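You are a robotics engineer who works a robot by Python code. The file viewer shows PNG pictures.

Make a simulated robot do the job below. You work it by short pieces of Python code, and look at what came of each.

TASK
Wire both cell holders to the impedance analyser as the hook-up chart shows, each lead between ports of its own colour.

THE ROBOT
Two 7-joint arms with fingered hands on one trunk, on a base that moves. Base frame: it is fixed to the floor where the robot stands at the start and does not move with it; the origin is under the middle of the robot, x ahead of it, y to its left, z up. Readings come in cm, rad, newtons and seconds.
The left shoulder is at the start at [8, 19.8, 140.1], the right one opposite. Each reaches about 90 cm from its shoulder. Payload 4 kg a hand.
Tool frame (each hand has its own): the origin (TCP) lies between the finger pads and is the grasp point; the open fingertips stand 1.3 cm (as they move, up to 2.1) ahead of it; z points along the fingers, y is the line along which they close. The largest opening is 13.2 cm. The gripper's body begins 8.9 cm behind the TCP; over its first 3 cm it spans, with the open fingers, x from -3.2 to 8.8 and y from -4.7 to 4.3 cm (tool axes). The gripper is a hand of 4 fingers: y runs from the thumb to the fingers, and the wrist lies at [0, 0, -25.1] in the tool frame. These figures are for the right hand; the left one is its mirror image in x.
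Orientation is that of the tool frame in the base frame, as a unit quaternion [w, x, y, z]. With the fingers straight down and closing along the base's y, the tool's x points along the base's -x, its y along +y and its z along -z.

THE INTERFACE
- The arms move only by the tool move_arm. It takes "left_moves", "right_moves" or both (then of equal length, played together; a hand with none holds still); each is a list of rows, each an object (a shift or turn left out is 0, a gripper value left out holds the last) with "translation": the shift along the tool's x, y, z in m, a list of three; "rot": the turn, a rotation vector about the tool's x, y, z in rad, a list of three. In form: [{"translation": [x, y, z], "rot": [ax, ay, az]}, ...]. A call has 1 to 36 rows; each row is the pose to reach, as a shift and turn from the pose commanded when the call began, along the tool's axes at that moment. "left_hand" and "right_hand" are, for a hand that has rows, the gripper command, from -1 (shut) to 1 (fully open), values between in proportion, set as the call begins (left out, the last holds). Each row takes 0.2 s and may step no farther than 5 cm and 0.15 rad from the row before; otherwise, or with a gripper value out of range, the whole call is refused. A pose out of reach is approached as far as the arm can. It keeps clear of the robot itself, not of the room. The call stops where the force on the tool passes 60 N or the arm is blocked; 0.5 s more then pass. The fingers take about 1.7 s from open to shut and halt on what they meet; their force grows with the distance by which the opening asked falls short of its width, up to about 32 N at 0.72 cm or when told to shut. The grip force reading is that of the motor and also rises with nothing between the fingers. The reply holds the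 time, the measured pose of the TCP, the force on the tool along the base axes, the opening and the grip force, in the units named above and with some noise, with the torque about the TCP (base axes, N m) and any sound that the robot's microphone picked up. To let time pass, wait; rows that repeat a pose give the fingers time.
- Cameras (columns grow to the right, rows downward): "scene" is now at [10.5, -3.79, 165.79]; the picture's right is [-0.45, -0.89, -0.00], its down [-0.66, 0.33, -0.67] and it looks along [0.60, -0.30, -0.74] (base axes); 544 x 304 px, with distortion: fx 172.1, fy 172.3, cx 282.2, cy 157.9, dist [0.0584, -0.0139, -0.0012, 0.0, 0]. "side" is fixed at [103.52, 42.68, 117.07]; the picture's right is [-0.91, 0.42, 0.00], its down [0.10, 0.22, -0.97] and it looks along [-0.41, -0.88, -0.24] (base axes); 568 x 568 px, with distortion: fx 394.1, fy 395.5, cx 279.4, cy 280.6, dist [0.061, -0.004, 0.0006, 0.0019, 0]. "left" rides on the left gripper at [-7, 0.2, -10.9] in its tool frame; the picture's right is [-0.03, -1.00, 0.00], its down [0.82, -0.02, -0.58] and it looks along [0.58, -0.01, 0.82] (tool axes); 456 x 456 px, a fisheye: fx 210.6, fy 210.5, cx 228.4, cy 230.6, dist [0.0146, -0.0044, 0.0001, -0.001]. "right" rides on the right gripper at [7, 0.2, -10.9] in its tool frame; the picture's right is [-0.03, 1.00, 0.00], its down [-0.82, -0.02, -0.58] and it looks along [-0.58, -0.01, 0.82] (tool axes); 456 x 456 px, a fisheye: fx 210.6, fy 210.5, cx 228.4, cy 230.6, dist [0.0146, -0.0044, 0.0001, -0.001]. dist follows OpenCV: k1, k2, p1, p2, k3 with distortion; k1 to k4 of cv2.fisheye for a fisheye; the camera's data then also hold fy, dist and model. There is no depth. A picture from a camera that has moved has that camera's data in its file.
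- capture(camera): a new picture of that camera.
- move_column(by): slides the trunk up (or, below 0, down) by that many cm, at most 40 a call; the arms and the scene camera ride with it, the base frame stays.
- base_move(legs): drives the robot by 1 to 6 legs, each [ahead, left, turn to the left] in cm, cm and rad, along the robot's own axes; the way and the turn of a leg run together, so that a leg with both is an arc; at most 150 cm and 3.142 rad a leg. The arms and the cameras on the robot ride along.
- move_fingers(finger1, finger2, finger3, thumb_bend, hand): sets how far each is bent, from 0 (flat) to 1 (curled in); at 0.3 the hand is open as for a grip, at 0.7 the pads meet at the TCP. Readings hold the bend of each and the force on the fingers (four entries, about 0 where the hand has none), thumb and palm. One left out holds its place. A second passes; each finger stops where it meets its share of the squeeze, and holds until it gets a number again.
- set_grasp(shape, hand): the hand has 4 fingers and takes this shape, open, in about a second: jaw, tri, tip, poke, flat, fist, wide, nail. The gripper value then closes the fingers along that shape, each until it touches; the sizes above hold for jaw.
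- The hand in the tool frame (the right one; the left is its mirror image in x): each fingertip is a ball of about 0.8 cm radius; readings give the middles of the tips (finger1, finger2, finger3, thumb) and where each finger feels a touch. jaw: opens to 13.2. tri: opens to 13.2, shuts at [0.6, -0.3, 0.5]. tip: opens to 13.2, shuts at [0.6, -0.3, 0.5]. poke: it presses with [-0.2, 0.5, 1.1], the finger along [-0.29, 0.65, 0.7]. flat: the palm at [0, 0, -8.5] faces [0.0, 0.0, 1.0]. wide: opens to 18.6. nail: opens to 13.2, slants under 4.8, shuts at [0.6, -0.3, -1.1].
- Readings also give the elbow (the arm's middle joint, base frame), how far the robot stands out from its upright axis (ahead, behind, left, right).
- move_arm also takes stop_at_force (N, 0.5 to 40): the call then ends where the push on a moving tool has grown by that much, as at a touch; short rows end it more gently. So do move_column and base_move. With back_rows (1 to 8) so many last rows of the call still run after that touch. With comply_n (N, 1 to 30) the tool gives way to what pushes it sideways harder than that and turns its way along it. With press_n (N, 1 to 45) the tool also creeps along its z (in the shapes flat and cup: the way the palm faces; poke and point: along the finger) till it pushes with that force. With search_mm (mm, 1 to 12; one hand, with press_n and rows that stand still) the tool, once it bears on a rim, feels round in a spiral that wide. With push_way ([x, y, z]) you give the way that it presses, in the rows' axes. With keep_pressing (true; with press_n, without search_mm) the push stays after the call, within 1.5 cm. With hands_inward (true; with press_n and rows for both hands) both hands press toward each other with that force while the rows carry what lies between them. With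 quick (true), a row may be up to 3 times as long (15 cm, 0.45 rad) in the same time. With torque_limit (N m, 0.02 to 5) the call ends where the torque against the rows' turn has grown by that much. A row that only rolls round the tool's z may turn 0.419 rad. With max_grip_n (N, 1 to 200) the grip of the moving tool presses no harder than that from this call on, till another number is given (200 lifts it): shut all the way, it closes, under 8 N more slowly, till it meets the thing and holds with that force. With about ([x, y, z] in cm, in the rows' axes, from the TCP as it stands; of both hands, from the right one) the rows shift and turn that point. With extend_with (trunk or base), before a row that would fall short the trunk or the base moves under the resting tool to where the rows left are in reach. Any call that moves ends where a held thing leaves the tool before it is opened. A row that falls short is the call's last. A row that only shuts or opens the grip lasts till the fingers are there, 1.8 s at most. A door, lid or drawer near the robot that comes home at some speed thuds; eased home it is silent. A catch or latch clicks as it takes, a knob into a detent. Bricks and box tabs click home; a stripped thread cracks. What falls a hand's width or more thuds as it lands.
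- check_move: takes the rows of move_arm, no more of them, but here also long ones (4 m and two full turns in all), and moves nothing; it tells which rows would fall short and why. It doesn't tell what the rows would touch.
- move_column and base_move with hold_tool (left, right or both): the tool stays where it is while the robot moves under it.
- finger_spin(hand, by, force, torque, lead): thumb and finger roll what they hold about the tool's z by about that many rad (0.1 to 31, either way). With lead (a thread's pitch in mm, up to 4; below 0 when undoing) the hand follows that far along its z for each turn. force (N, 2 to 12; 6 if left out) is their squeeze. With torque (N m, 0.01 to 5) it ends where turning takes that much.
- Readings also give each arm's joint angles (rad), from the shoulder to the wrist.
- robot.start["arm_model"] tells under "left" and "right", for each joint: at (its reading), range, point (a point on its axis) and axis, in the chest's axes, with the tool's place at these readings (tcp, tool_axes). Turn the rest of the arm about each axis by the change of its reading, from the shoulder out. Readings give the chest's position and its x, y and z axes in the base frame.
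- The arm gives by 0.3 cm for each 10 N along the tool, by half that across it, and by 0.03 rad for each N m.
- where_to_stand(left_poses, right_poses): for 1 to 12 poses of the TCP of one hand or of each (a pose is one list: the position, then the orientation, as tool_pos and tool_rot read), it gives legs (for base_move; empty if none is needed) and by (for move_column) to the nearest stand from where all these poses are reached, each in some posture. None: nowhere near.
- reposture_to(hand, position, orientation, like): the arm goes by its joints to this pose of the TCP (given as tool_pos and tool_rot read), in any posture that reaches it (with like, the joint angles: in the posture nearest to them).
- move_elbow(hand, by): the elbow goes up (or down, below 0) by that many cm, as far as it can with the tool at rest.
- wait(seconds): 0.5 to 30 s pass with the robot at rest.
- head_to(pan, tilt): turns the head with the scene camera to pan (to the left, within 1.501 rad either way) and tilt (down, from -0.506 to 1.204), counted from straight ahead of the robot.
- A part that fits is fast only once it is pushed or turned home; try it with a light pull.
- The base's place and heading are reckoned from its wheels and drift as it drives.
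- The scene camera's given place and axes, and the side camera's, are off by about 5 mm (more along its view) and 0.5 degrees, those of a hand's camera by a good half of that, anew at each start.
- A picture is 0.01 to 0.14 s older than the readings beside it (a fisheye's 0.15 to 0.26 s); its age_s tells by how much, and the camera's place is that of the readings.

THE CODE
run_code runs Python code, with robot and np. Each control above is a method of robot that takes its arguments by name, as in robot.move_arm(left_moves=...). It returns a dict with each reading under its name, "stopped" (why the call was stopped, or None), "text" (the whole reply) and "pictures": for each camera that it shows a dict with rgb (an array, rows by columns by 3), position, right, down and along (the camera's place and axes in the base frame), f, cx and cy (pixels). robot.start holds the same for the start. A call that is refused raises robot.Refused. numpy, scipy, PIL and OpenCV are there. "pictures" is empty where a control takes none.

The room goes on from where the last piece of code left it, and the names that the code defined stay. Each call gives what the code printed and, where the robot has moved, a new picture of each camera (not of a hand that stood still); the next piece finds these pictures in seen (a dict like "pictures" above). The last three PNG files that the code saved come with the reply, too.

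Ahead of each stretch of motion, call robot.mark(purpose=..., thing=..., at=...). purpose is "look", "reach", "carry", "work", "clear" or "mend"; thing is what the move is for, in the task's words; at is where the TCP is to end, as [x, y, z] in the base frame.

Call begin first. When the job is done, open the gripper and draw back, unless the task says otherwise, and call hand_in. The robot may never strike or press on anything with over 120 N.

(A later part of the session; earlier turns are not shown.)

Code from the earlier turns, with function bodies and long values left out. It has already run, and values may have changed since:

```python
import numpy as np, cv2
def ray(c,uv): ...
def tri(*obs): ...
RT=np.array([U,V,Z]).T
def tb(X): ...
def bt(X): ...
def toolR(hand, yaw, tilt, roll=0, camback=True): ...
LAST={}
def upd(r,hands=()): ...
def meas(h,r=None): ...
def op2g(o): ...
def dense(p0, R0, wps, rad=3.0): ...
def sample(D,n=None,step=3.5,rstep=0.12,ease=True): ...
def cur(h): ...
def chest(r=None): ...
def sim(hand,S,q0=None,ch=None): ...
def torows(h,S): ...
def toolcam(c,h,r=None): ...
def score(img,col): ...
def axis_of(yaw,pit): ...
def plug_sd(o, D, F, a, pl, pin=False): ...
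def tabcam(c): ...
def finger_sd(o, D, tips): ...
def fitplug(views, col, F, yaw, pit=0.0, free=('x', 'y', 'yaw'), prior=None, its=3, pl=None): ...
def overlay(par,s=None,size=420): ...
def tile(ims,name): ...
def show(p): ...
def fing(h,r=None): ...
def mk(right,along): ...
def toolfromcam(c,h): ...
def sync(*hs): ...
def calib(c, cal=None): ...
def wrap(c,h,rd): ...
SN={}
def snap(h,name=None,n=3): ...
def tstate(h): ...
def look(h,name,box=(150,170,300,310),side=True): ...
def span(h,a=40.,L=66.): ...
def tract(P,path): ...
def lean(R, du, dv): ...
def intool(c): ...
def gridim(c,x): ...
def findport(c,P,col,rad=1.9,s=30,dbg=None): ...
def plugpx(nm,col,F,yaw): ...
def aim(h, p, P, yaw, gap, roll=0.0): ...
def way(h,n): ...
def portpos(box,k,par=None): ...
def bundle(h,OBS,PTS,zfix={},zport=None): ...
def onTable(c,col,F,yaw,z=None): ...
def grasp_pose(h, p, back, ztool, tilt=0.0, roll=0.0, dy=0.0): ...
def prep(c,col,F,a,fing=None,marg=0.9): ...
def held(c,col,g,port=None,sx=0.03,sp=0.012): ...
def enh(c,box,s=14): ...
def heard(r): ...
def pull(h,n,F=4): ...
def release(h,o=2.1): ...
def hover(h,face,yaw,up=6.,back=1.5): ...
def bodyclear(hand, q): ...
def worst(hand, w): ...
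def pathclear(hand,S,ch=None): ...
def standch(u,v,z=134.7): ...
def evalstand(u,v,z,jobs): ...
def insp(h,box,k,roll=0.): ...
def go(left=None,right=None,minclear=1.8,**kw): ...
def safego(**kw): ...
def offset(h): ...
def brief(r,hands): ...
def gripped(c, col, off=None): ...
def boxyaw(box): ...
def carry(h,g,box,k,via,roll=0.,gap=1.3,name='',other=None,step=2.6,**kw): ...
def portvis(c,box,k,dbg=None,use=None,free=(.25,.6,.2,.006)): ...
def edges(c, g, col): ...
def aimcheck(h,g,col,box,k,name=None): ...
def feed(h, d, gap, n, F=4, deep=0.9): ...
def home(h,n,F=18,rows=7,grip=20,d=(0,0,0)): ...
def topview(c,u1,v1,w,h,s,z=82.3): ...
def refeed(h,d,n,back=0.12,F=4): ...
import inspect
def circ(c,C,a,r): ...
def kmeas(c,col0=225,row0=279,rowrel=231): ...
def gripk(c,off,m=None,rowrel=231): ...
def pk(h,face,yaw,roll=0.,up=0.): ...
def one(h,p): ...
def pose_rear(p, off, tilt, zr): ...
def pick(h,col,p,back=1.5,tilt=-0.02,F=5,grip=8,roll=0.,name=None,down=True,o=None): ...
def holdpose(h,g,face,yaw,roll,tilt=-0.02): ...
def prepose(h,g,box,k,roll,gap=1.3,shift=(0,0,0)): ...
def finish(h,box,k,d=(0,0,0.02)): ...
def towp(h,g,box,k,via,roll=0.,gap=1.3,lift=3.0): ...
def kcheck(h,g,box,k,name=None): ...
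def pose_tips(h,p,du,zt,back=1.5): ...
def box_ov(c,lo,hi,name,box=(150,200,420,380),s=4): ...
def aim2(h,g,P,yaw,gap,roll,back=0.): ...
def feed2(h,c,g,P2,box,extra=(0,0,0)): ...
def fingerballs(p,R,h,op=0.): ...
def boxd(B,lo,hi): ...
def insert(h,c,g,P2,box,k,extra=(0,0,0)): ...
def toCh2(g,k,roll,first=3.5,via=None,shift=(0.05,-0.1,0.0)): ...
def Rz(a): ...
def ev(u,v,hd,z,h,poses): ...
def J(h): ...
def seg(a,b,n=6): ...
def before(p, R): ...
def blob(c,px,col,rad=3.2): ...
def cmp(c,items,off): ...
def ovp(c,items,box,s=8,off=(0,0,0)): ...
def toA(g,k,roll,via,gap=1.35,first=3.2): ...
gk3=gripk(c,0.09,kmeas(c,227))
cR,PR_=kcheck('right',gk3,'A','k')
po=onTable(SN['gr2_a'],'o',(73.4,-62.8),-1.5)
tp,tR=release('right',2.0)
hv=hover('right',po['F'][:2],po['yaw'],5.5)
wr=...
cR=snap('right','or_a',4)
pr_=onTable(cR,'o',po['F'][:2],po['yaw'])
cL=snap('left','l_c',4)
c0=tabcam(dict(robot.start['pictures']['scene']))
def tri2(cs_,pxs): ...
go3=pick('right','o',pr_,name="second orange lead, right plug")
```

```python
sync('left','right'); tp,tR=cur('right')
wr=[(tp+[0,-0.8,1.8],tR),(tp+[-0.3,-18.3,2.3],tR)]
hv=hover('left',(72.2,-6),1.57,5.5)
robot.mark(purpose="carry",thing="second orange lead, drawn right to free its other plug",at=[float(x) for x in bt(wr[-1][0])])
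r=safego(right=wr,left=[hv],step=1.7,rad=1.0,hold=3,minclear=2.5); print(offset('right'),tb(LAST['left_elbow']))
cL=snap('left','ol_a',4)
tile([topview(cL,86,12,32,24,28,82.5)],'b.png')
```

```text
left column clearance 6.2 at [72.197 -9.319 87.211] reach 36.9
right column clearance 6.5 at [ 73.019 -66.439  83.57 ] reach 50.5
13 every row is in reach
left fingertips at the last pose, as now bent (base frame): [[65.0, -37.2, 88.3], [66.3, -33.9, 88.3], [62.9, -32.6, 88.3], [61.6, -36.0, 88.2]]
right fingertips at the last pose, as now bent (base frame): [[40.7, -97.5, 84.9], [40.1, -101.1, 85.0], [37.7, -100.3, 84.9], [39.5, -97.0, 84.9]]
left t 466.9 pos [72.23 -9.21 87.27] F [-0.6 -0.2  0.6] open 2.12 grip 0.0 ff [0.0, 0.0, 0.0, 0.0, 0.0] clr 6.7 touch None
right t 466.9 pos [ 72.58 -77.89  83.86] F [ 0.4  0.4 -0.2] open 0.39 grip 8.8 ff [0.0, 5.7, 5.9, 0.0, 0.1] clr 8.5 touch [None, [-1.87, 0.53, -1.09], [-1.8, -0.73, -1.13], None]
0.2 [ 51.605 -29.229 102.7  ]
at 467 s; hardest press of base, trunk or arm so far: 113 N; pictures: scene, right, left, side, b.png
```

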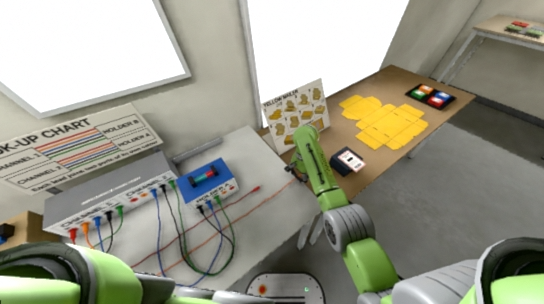

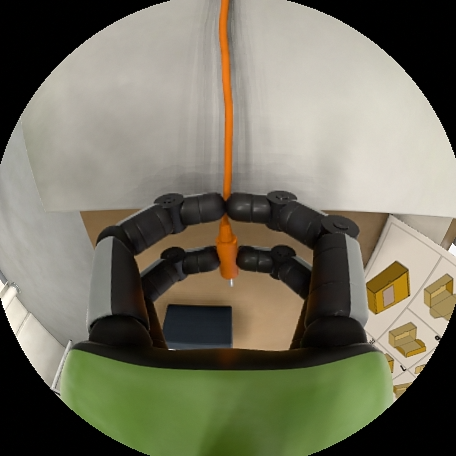

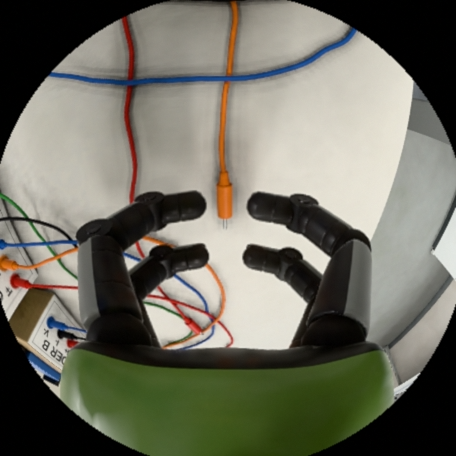

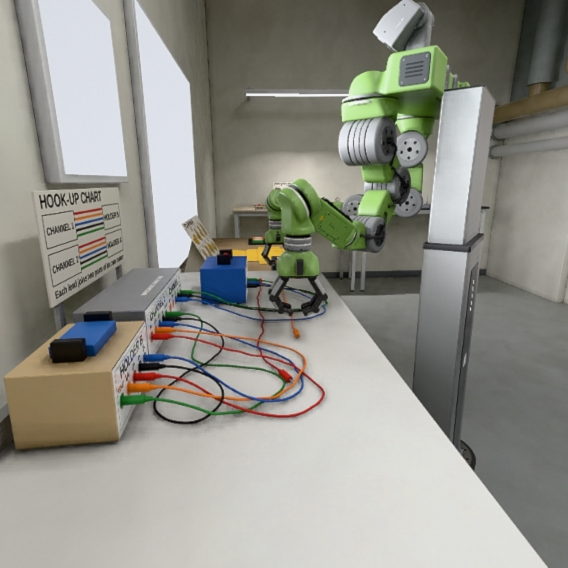

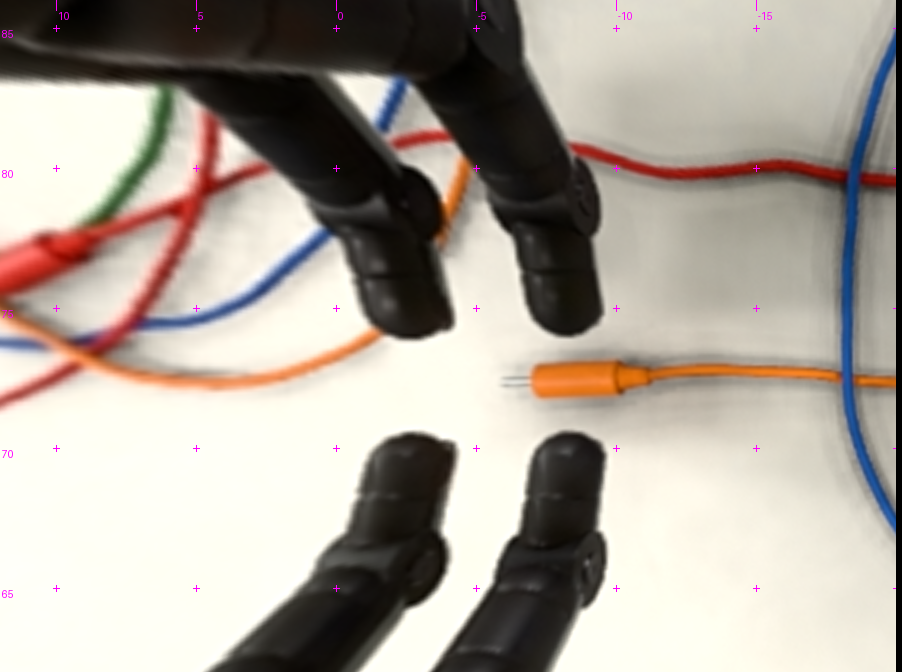

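```python
pl_=onTable(cL,'o',(72.4,-7.3),1.6)
gol=pick('left','o',pl_,name="second orange lead, left plug"); print(tb(LAST['left_elbow']))
```

```text
plug face [72.365 -7.327 82.625] yaw 1.623 rms 0.086
left t 469.9 pos [ 72.39 -10.47  81.59] F [ 0.7 -1.1  8.1] open 2.13 grip 0.1 ff [0.0, 3.4, 2.8, 0.0, 0.0] clr 6.3 touch [None, [2.14, 1.45, -0.28], [2.13, -1.38, -0.32], None]
left t 473.2 pos [ 72.54 -10.46  81.58] F [-0.   1.9  4.8] open 0.38 grip 8.1 ff [2.2, 7.4, 6.9, 0.0, 0.3] clr 6.3 touch [[-1.79, 0.59, -0.32], [1.93, 0.71, -1.02], [1.78, -0.68, -1.04], None]
offset 0.25 tips [[-1.81, 0.58, -1.11], [1.83, 1.1, -1.13], [1.79, -1.21, -1.18], [-1.88, -0.82, -1.1]] tool [ 72.366 -10.576  81.607]
gripped face [ 3.249 -0.    -0.926] axis [ 1.     0.019 -0.021] rms 0.11
[ 50.718 -30.283  99.26 ]
at 473 s; hardest press of base, trunk or arm so far: 113 N; pictures: scene, left, side, a.png
```

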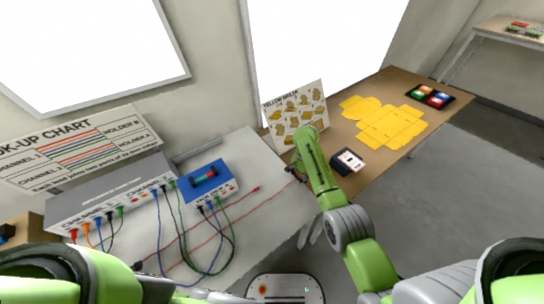

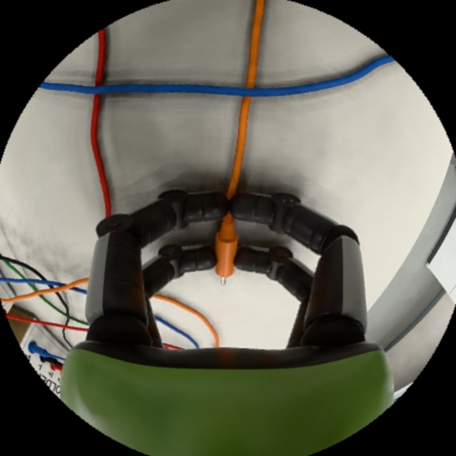

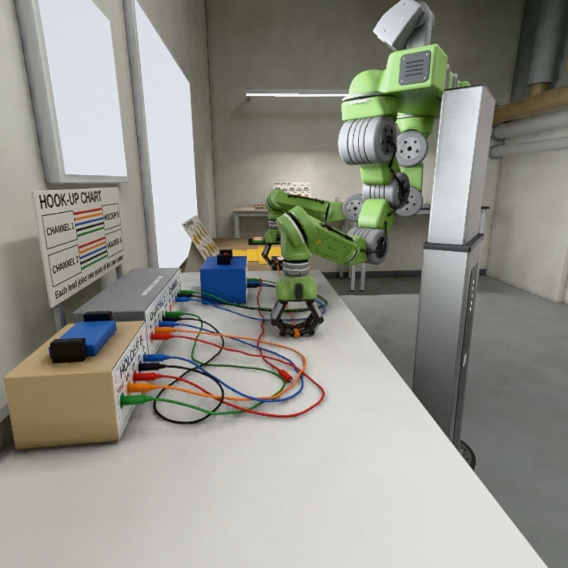

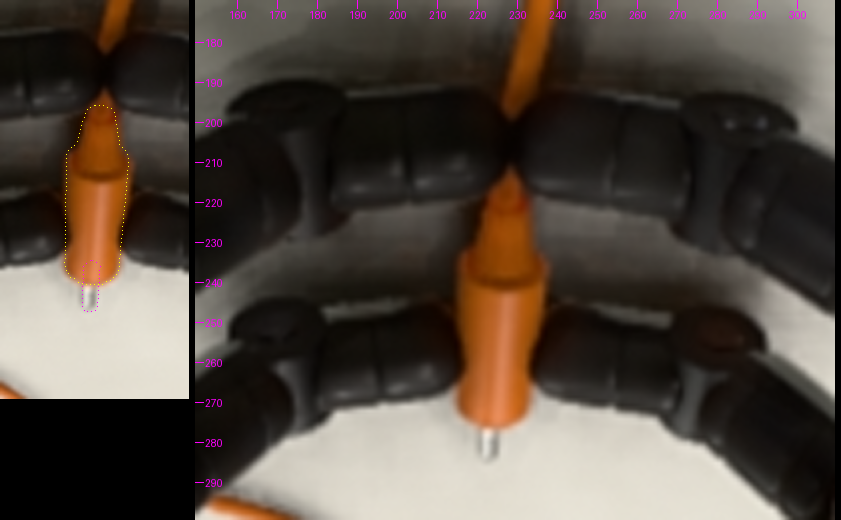

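```python
sync('left','right'); lp,lR=cur('left'); rp,rR=cur('right')
T=aim2('left',gol,portpos('2','o'),0.003,1.5,0.25)
wl=[(lp+[0.3,-0.5,3.2],lR),(np.array([79,-12,88.]),toolR('left',0.9,0,0.1)),(np.array([88,-16.5,89.5]),toolR('left',0.2,0,0.22)),(T[0]+[-1.6,0.3,1.3],T[1]),(T[0]+[0,0,0.3],T[1])]
wr=[(rp+[0,1.5,3.0],rR),(np.array([72.5,-63,89.]),toolR('right',-1.45,0,0))]
robot.mark(purpose="carry",thing="second orange lead to channel 2's orange port",at=[float(x) for x in bt(wl[-1][0])])
r=safego(left=wl,right=wr,step=2.3,rad=2.0,hold=3,minclear=2.5); print(offset('left'),offset('right'))
cL,PL_,hl=aimcheck('left',gol,'o','2','o')
```

```text
left column clearance 3.4 at [ 84.382 -14.691  88.897] reach 49.3
right column clearance 6.3 at [ 72.526 -68.732  88.05 ] reach 50.4
19 every row is in reach
left fingertips at the last pose, as now bent (base frame): [[80.4, -53.9, 87.3], [83.6, -55.7, 87.4], [84.4, -53.5, 86.9], [80.8, -52.6, 86.9]]
right fingertips at the last pose, as now bent (base frame): [[46.0, -83.4, 90.1], [45.7, -87.0, 90.2], [43.3, -86.4, 90.2], [44.7, -82.9, 90.1]]
left t 478.0 pos [ 96.16 -20.64  85.99] F [ 0.1  0.4 -0.2] open 0.34 grip 7.9 ff [0.0, 5.5, 5.5, 0.1, 0.0] clr 8.4 touch [None, [1.85, 0.61, -1.09], [1.77, -0.62, -1.13], None]
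right t 478.0 pos [ 72.67 -62.84  89.03] F [ 0.9 -0.2 -0.1] open 0.38 grip 8.0 ff [0.0, 5.7, 5.9, 0.0, 0.0] clr 7.1 touch [None, [-1.85, 0.62, -1.08], [-1.82, -0.69, -0.94], None]
0.09 0.4
ports seen [('r', 1.0, 1.1), ('o', 1.0, 1.084)] shift [ 0.069 -0.288  0.047  0.001] chi2 0.4
held face [ 3.267  0.009 -0.805] axis [0.999 0.037 0.008] rms 0.104 tip [100.706 -20.522  86.767]
port [102.383 -20.769  86.78 ] tip-port (as gripped) [-1.693  0.32   0.134] (refit) [-1.677  0.248 -0.013] px: gripped [223.636 283.69 ] refit [223.216 282.182] hole [219.419 295.727]
at 478 s; hardest press of base, trunk or arm so far: 113 N; pictures: scene, right, left, side, a.png
```

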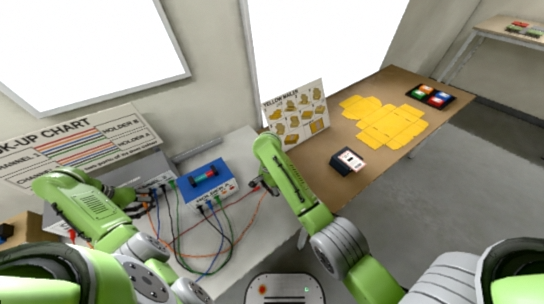

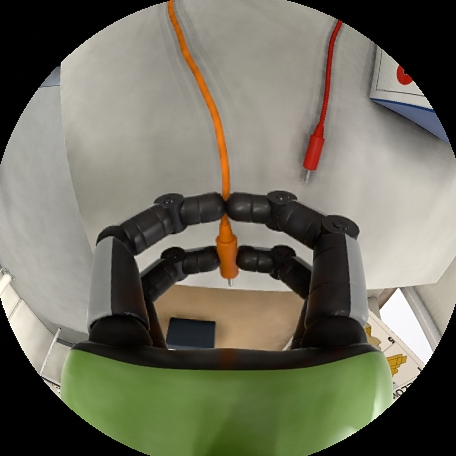

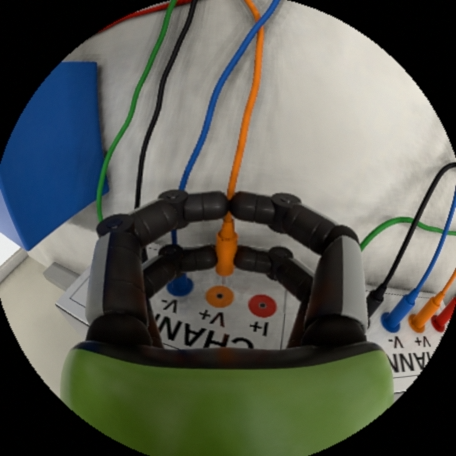

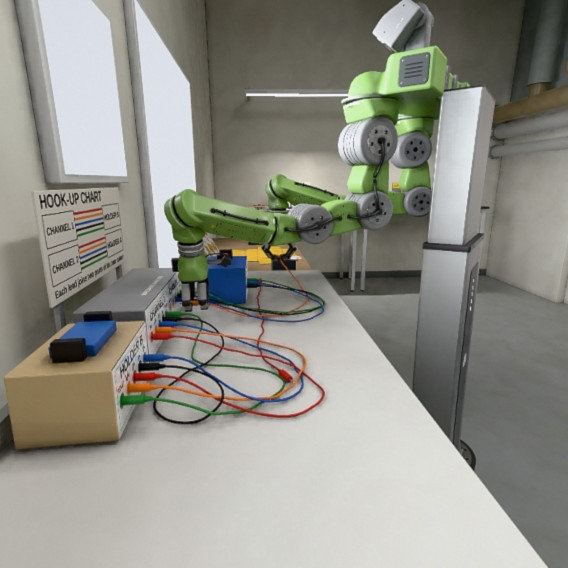

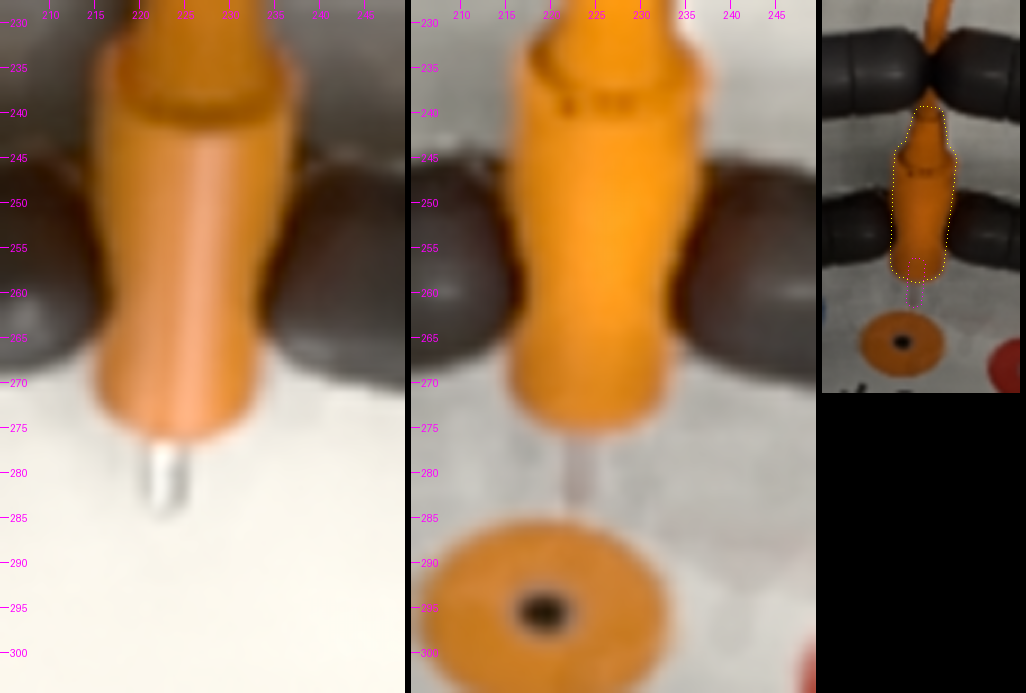

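```python
ok=insert('left',cL,gol,PL_,'2','o',(0,0.07,0.03))
```

```text
d [ 0.001 -0.217  0.042] gap 1.5421958424009068
left t 480.7 pos [ 98.42 -20.88  86.11] F [ 1.4  0.5 -0.7] open 0.32 grip 8.7 ff [0.0, 5.0, 5.6, 0.0, 0.1] clr 10.4 touch [None, [1.93, 0.6, -0.99], [1.79, -0.61, -1.05], None]
STOPPED stopped in row 6 (left hand): the force on the tool changed by as much as was asked; the c
went [ 2.277 -0.211 -0.07 ] past the expected touch 0.73
past 0.73 tip px [223.636 283.69 ] hole px [222.577 277.232]
left t 482.6 pos [ 99.35 -20.9   85.96] F [-13.   -0.8  -0.8] open 0.19 grip 20.4 ff [0.0, 16.1, 16.2, 0.0, 0.0] clr 11.5 touch [None, [1.88, 0.7, -1.11], [1.79, -0.64, -1.1], None]
  > heard: snap
pressed in 0.85 [ 0.854 -0.14  -0.01 ] ['heard: snap']
left t 483.9 pos [ 99.22 -20.93  86.21] F [ 7.1  0.2 -1.6] open 0.11 grip 20.5 ff [0.0, 14.9, 15.8, 0.0, 0.0] clr 11.0 touch [None, [1.96, 0.57, -1.11], [1.73, -0.55, -1.08], None]
pull moved -0.05 []
OK
at 484 s; hardest press of base, trunk or arm so far: 113 N; pictures: scene, left, side, b.png, c.png
```

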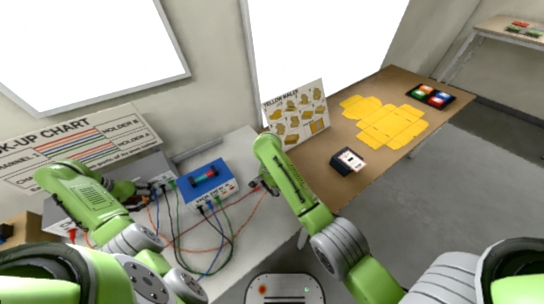

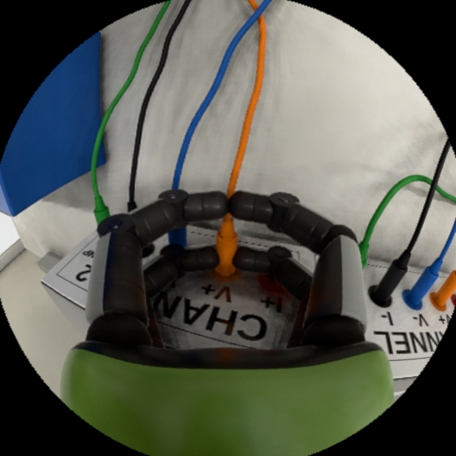

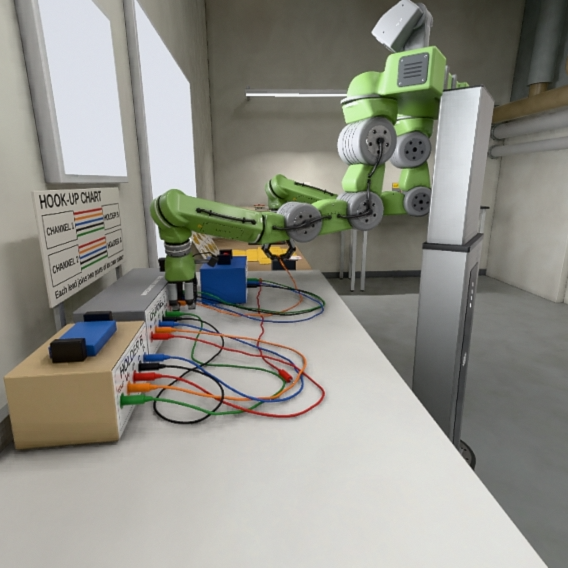

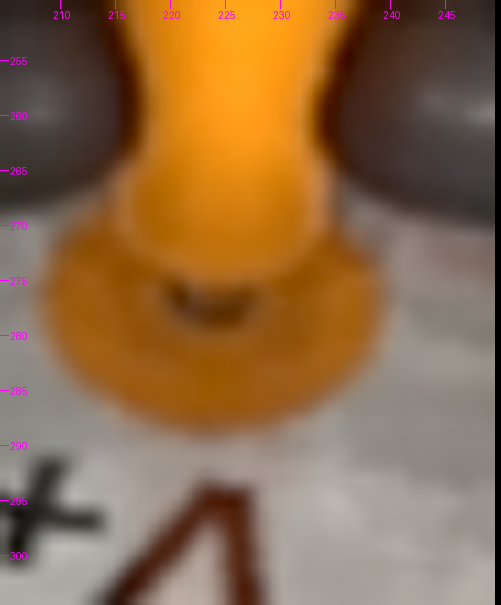

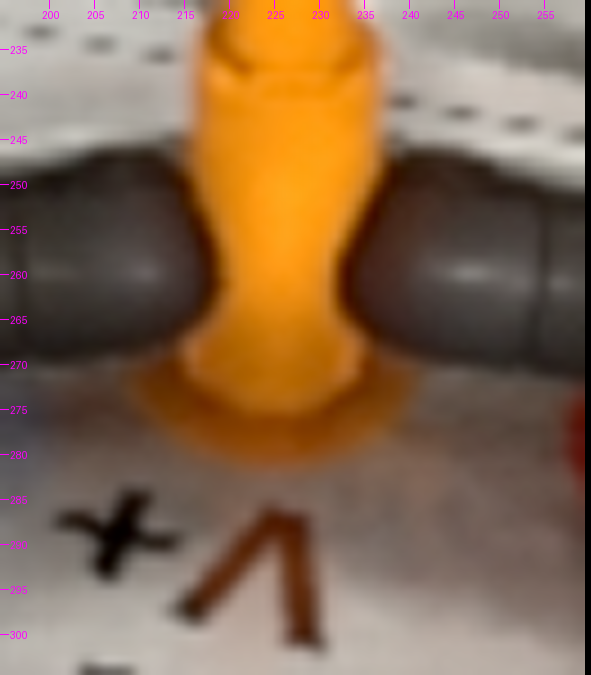

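```python
robot.mark(purpose="clear",thing="orange plug in channel 2",at=[float(x) for x in bt(cur('left')[0]+[0,0.8,3])])
lp,lR=release('left',1.9)
hv=hover('left',(80.3,-7.3),1.57,5.5)
wl=[(lp-lR[:,2]*3.3+[-0.5,0,0],lR),(np.array([91,-14,91.]),toolR('left',0.45,0,0.25)),(np.array([83,-10,89.5]),toolR('left',1.3,0.0,0.05)),hv]
wr=toA(go3,'o',-0.25,[(np.array([73.5,-55,89.5]),toolR('right',-0.75,0,-0.1))],first=0)
robot.mark(purpose="carry",thing="second orange lead to Holder A's orange port",at=[float(x) for x in bt(wr[-1][0])])
r=safego(left=wl,right=wr,step=2.5,rad=2.0,hold=3,minclear=2.2); print(offset('right'))
cR,PR_,hr=aimcheck('right',go3,'o','A','o')
```

```text
left column clearance 3.7 at [ 80.297 -10.619  87.211] reach 51.9
right column clearance 7.0 at [ 72.574 -62.839  88.818] reach 52.6
16 every row is in reach
left fingertips at the last pose, as now bent (base frame): [[71.8, -41.3, 88.3], [73.1, -37.9, 88.2], [69.8, -36.6, 88.2], [68.5, -40.1, 88.3]]
right fingertips at the last pose, as now bent (base frame): [[54.5, -70.6, 87.6], [58.0, -71.6, 87.7], [57.1, -73.6, 87.1], [53.9, -71.8, 87.2]]
left t 489.9 pos [ 80.18 -10.56  87.16] F [ 0.4 -0.3  0.3] open 2.02 grip 0.0 ff [0.1, 0.0, 0.0, 0.1, 0.0] clr 4.2 touch None
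right t 489.9 pos [ 78.06 -46.08  86.31] F [-0.4  0.5 -0.2] open 0.38 grip 8.1 ff [0.1, 5.6, 6.0, 0.0, 0.1] clr 9.8 touch [None, [-1.89, 0.62, -1.14], [-1.79, -0.71, -0.89], None]
0.39
ports seen [('o', 0.94, 1.099), ('r', 1.0, 1.111)] shift [ 0.15   0.26  -0.151 -0.005] chi2 3.5
held face [-3.335  0.022 -0.923] axis [-0.999  0.043  0.001] rms 0.112 tip [ 82.838 -46.504  87.012]
port [ 84.216 -46.42   86.589] tip-port (as gripped) [-1.394 -0.08   0.458] (refit) [-1.378 -0.084  0.423] px: gripped [230.641 285.21 ] refit [230.481 285.023] hole [231.365 292.321]
at 490 s; hardest press of base, trunk or arm so far: 113 N; pictures: scene, right, left, side, a.png
```

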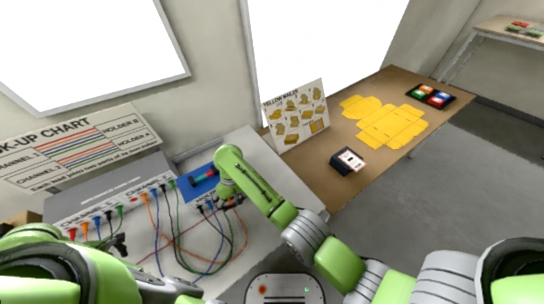

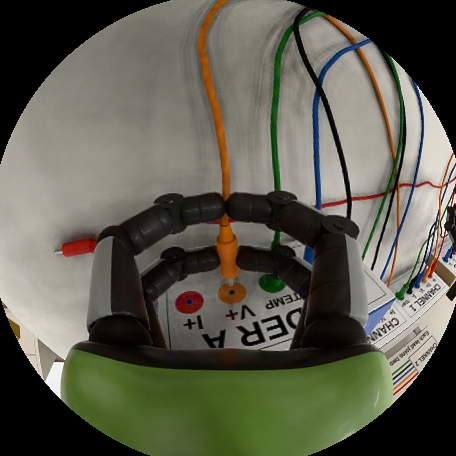

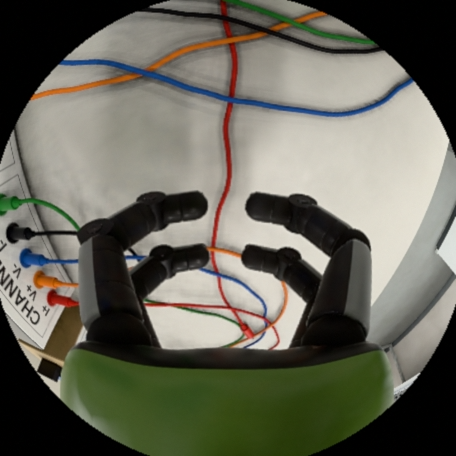

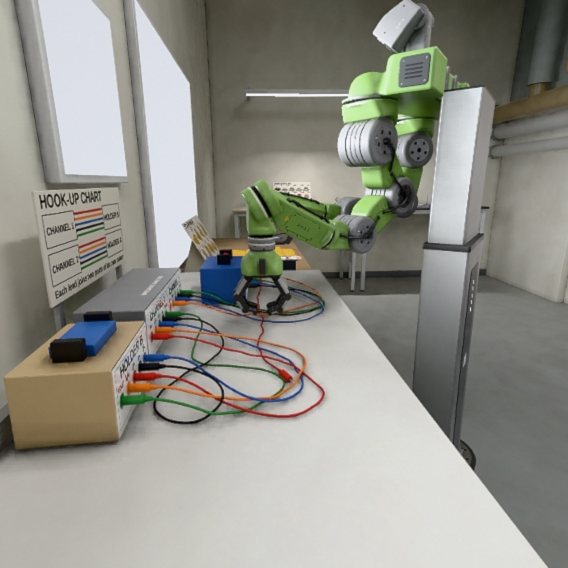

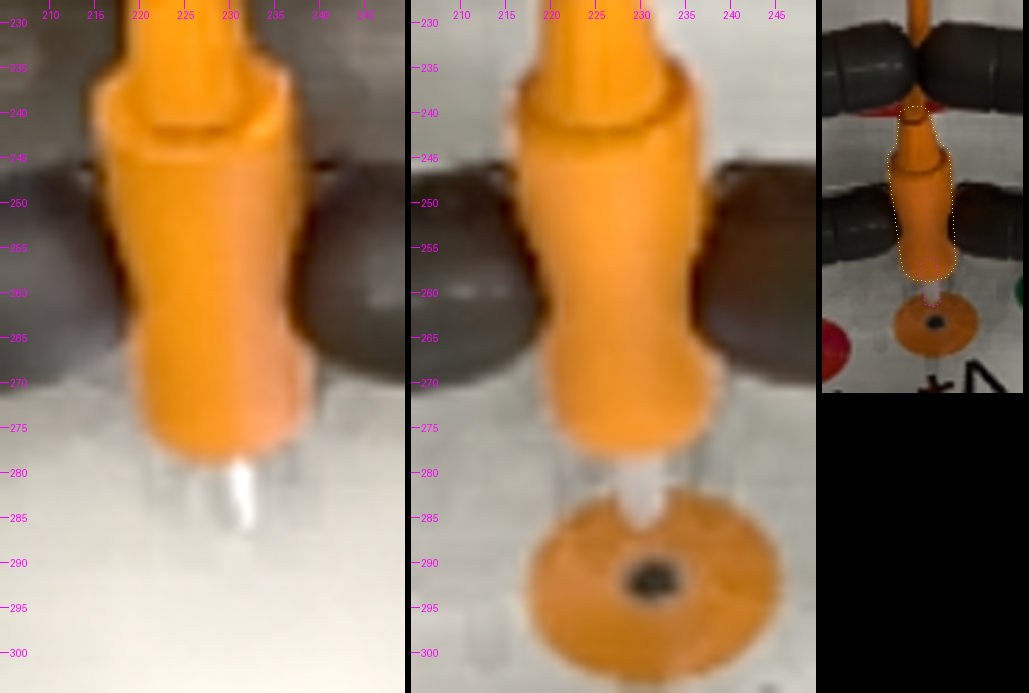

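```python
ok=insert('right',cR,go3,PR_,'A','o',(0,0.0,0.06))
```

```text
d [ 0.     0.05  -0.253] gap 1.2436707526652044
right t 492.8 pos [ 79.95 -46.19  86.  ] F [2.2 0.6 1.9] open 0.35 grip 8.3 ff [0.0, 6.8, 5.8, 0.0, 0.0] clr 10.6 touch [None, [-1.91, 0.65, -1.09], [-1.73, -0.64, -1.06], None]
STOPPED stopped in row 6 (right hand): the force on the tool changed by as much as was asked; the 
went [ 1.86  -0.112 -0.226] past the expected touch 0.62
past 0.61 tip px [230.641 285.21 ] hole px [231.886 277.986]
right t 494.9 pos [ 80.92 -46.18  85.9 ] F [-14.    1.    0.3] open 0.22 grip 20.0 ff [0.0, 16.9, 15.8, 0.0, 0.1] clr 11.3 touch [None, [-1.87, 0.61, -1.2], [-1.82, -0.71, -1.09], None]
  > heard: snap
pressed in 0.9 [ 0.901 -0.04  -0.186] ['heard: snap']
right t 496.1 pos [ 80.72 -46.3   86.11] F [ 4.9  1.5 -1.4] open 0.22 grip 19.7 ff [0.0, 15.7, 15.7, 0.1, 0.0] clr 11.0 touch [None, [-1.91, 0.66, -1.13], [-1.8, -0.66, -1.21], None]
pull moved -0.13 []
OK
at 496 s; hardest press of base, trunk or arm so far: 113 N; pictures: scene, right, side, b.png, c.png
```

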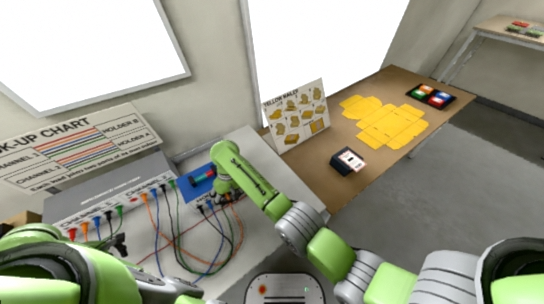

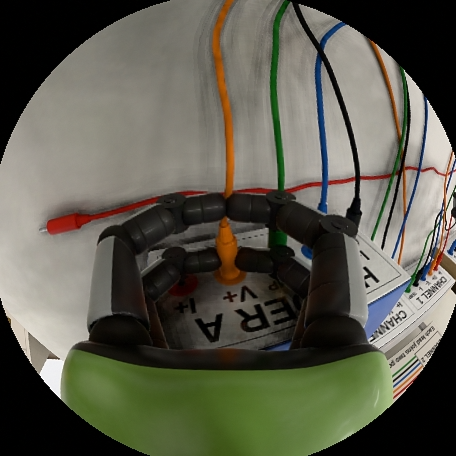

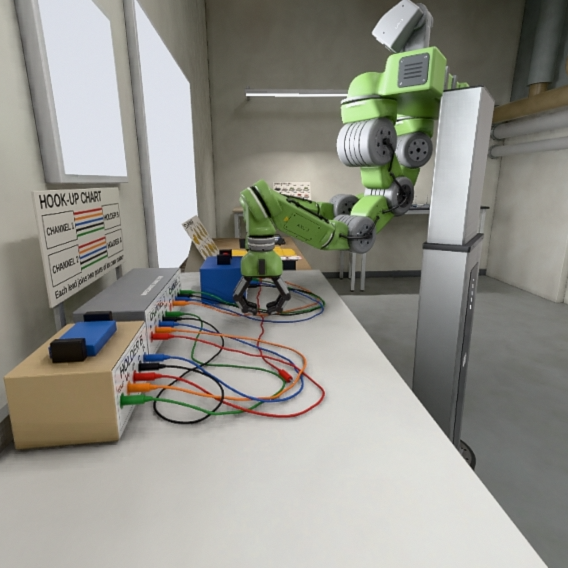

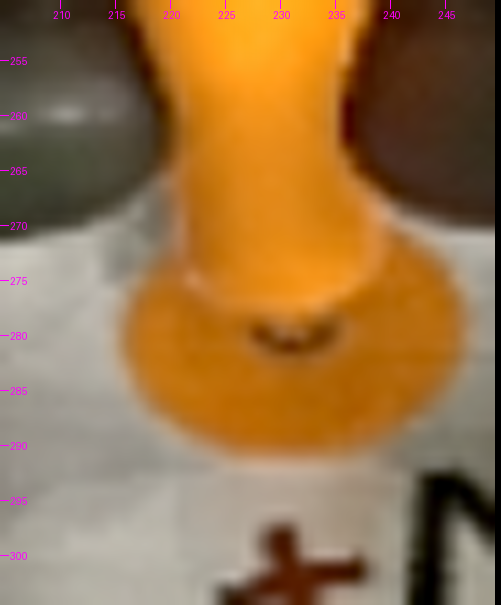

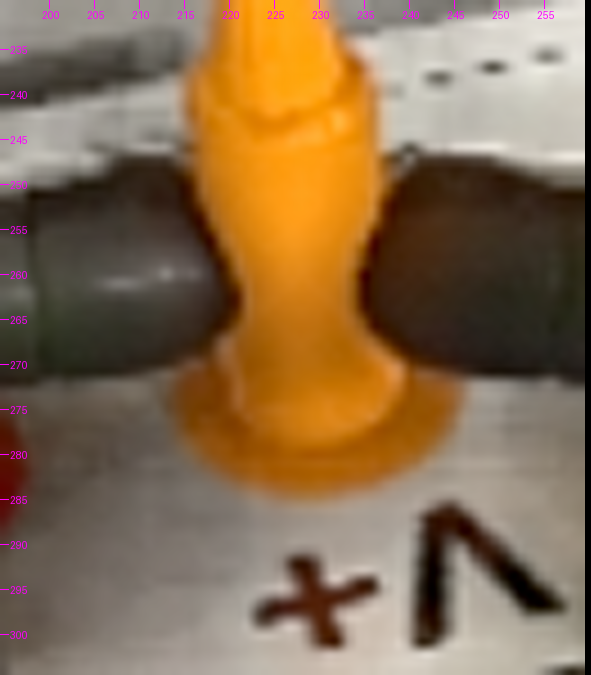

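```python
robot.mark(purpose="clear",thing="orange plug in Holder A",at=[float(x) for x in bt(cur('right')[0]+[0,-0.8,3])])
po=onTable(SN['kr2_a'],'r',(80,-60.1),-1.53)
tp,tR=release('right',2.0)
hv=hover('right',po['F'][:2],po['yaw'],5.5)
wr=[(tp-tR[:,2]*3.3+[-0.6,0,0],tR),(np.array([76.5,-52,89.5]),toolR('right',-0.6,0,-0.12)),(np.array([77.8,-57,88.3]),toolR('right',-1.3,0,0)),hv]
S=dense(bt(tp),RT@tR,[(bt(p),RT@R) for p,R in wr],1.5); AL,AH=[84.1,-52.5,82],[96.8,-33.6,92.5]
print('finger room to A',[round(boxd(fingerballs(tb(p),RT.T@R,'right',0.55),AL,AH),1) for p,R in S[::max(1,len(S)//14)]])
robot.mark(purpose="reach",thing="second red lead, right plug",at=[float(x) for x in bt(hv[0])])
r=safego(right=wr,step=2.5,rad=1.5,hold=3,minclear=2.5)
cR=snap('right','rr_a',4); pr_=onTable(cR,'r',po['F'][:2],po['yaw'])
tile(overlay(pr_),'a.png'); tile([box_ov(cR,AL,AH,'',(230,20,456,260),3)],'b.png')
```

```text
plug face [ 79.357 -60.362  82.625] yaw -1.607 rms 0.064
finger room to A [np.float64(0.3), np.float64(0.4), np.float64(0.6), np.float64(0.9), np.float64(1.2), np.float64(1.7), np.float64(2.2), np.float64(2.5), np.float64(1.9), np.float64(0.7), np.float64(1.0), np.float64(0.7), np.float64(0.9), np.float64(1.5), np.float64(2.1)]
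right column clearance 8.7 at [ 76.592 -52.352  89.415] reach 55.1
16 every row is in reach
right fingertips at the last pose, as now bent (base frame): [[55.6, -81.1, 88.4], [54.1, -84.4, 88.3], [50.8, -82.9, 88.2], [52.3, -79.5, 88.4]]
right t 501.5 pos [ 79.26 -57.1   87.11] F [0.5 0.4 0.6] open 2.02 grip 0.0 ff [0.1, 0.1, 0.0, 0.0, 0.0] clr 9.8 touch None
plug face [ 79.551 -60.247  82.625] yaw -1.604 rms 0.06
at 502 s; hardest press of base, trunk or arm so far: 113 N; pictures: scene, right, side, a.png, b.png
```

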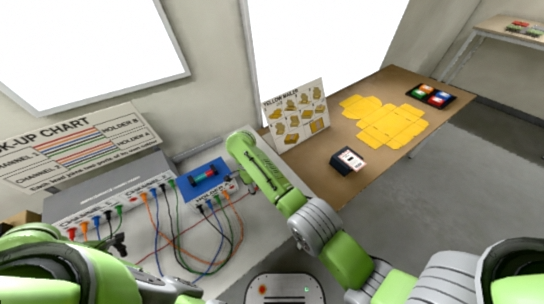

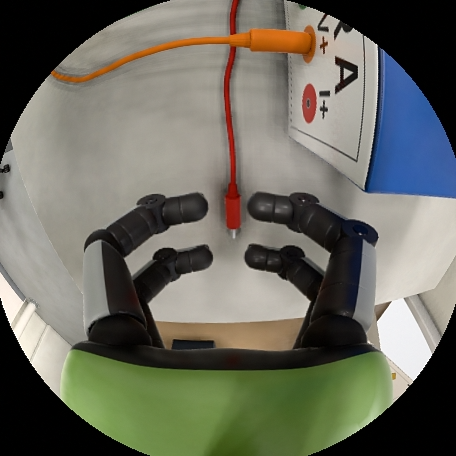

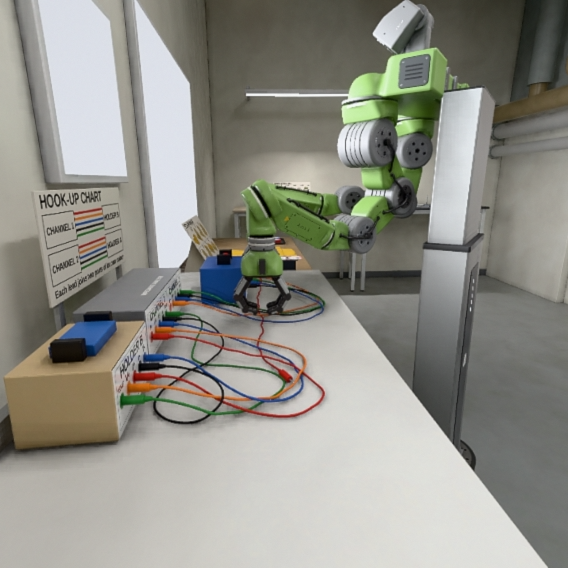

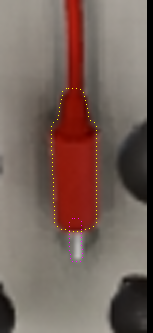

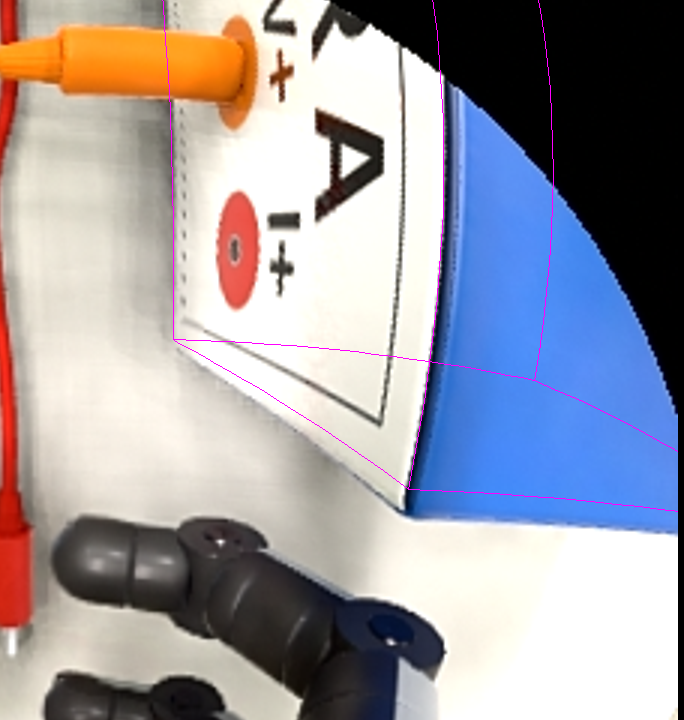

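```python
gr3=pick('right','r',pr_,name="second red lead, right plug")
cL=snap('left','rl_0',4); tile([topview(cL,92,20,48,30,20,82.5)],'c.png')
```

```text
right t 504.3 pos [ 79.86 -56.81  81.63] F [-0.7  0.1  5.2] open 2.08 grip 0.2 ff [0.3, 1.5, 3.3, 0.0, 0.5] clr 10.0 touch [[1.69, 1.66, -0.34], [-2.08, 1.7, -0.41], [-1.94, -1.71, -0.45], [1.76, -1.76, -0.33]]
right t 506.1 pos [ 79.83 -56.83  81.63] F [0.  0.2 3.6] open 0.41 grip 8.1 ff [0.2, 5.8, 6.9, 0.1, 1.6] clr 10.0 touch [None, [-1.87, 0.64, -1.08], [-1.75, -0.71, -1.05], [1.82, -0.71, -0.26]]
offset 0.2 tips [[1.75, 0.61, -1.09], [-1.85, 1.18, -1.19], [-1.76, -1.18, -1.14], [1.96, -0.79, -1.09]] tool [ 79.712 -57.04   81.606]
gripped face [-3.296  0.029 -0.956] axis [-0.999  0.042 -0.015] rms 0.102
at 506 s; hardest press of base, trunk or arm so far: 113 N; pictures: scene, right, side, a.png, c.png
```

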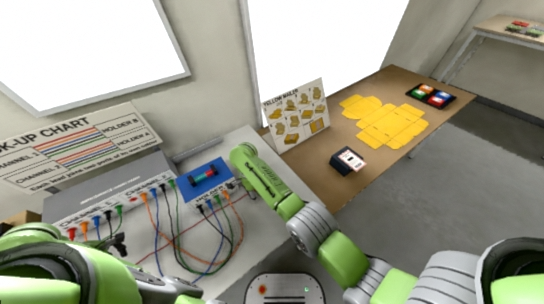

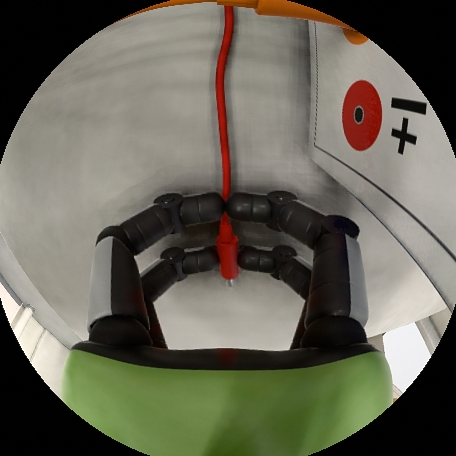

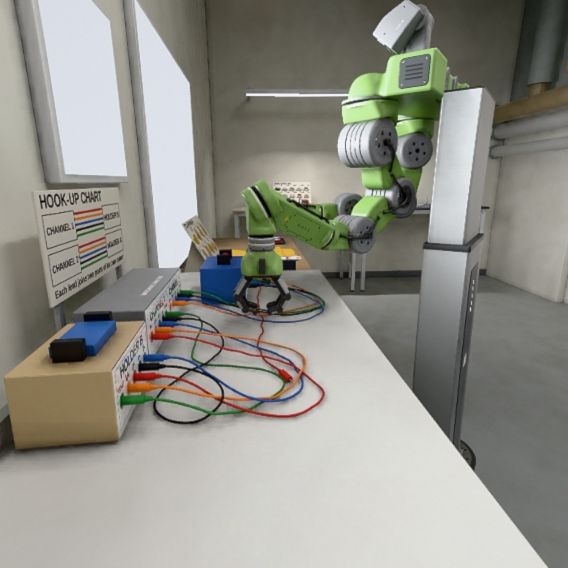

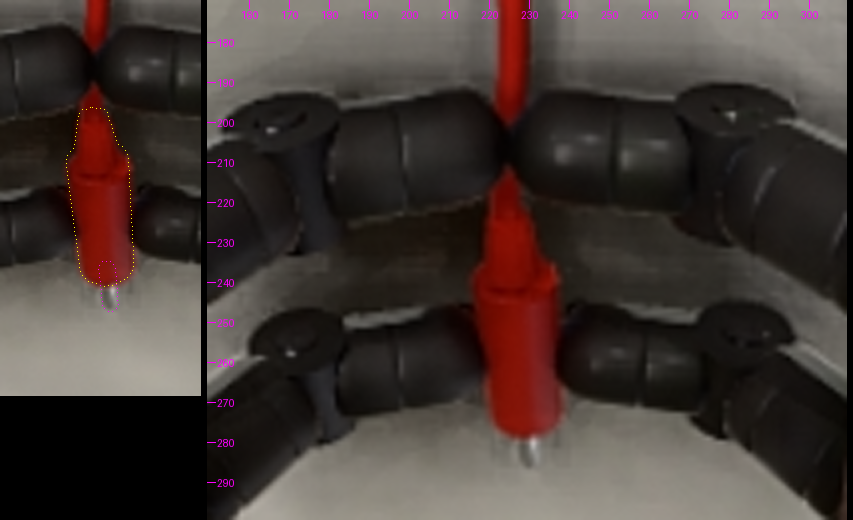

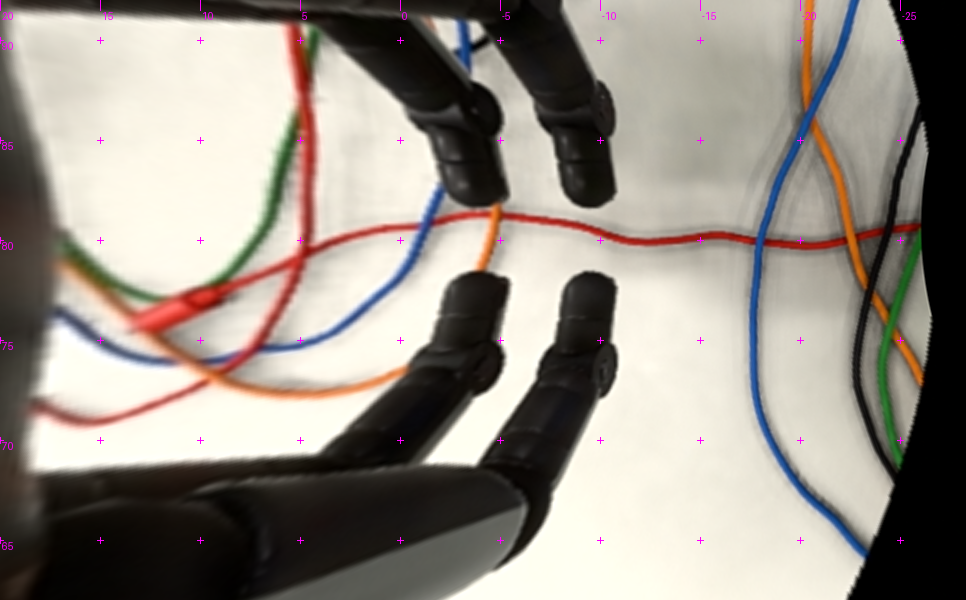

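```python
sync('right'); tp,tR=cur('right')
wr=[(tp+[-0.1,-1.2,1.6],tR),(tp+[-1.0,-22.0,2.2],tR)]
robot.mark(purpose="carry",thing="second red lead, drawn right to free its other plug",at=[float(x) for x in bt(wr[-1][0])])
r=safego(right=wr,step=1.5,rad=1.0,hold=3,minclear=2.5,stop_at_force=None) if False else safego(right=wr,step=1.5,rad=1.0,hold=3,minclear=2.5)
print(offset('right'))
cL=snap('left','rl_a',4)
tile([topview(cL,92,12,34,24,26,82.5)],'b.png'); tile([enh(cL,(120,80,340,340),3)],'a.png')
```

```text
right column clearance 10.6 at [ 79.569 -59.239  83.235] reach 55.7
17 every row is in reach
right fingertips at the last pose, as now bent (base frame): [[46.0, -100.8, 84.8], [45.1, -104.3, 84.9], [42.9, -103.4, 84.9], [44.7, -100.1, 84.8]]
right t 510.2 pos [ 78.86 -79.09  83.74] F [-0.4 -0.1 -0.5] open 0.32 grip 7.7 ff [0.1, 5.6, 5.8, 0.0, 0.0] clr 13.9 touch [None, [-1.9, 0.62, -1.08], [-1.83, -0.69, -0.93], None]
0.24
at 510 s; hardest press of base, trunk or arm so far: 113 N; pictures: scene, right, side, b.png, a.png
```

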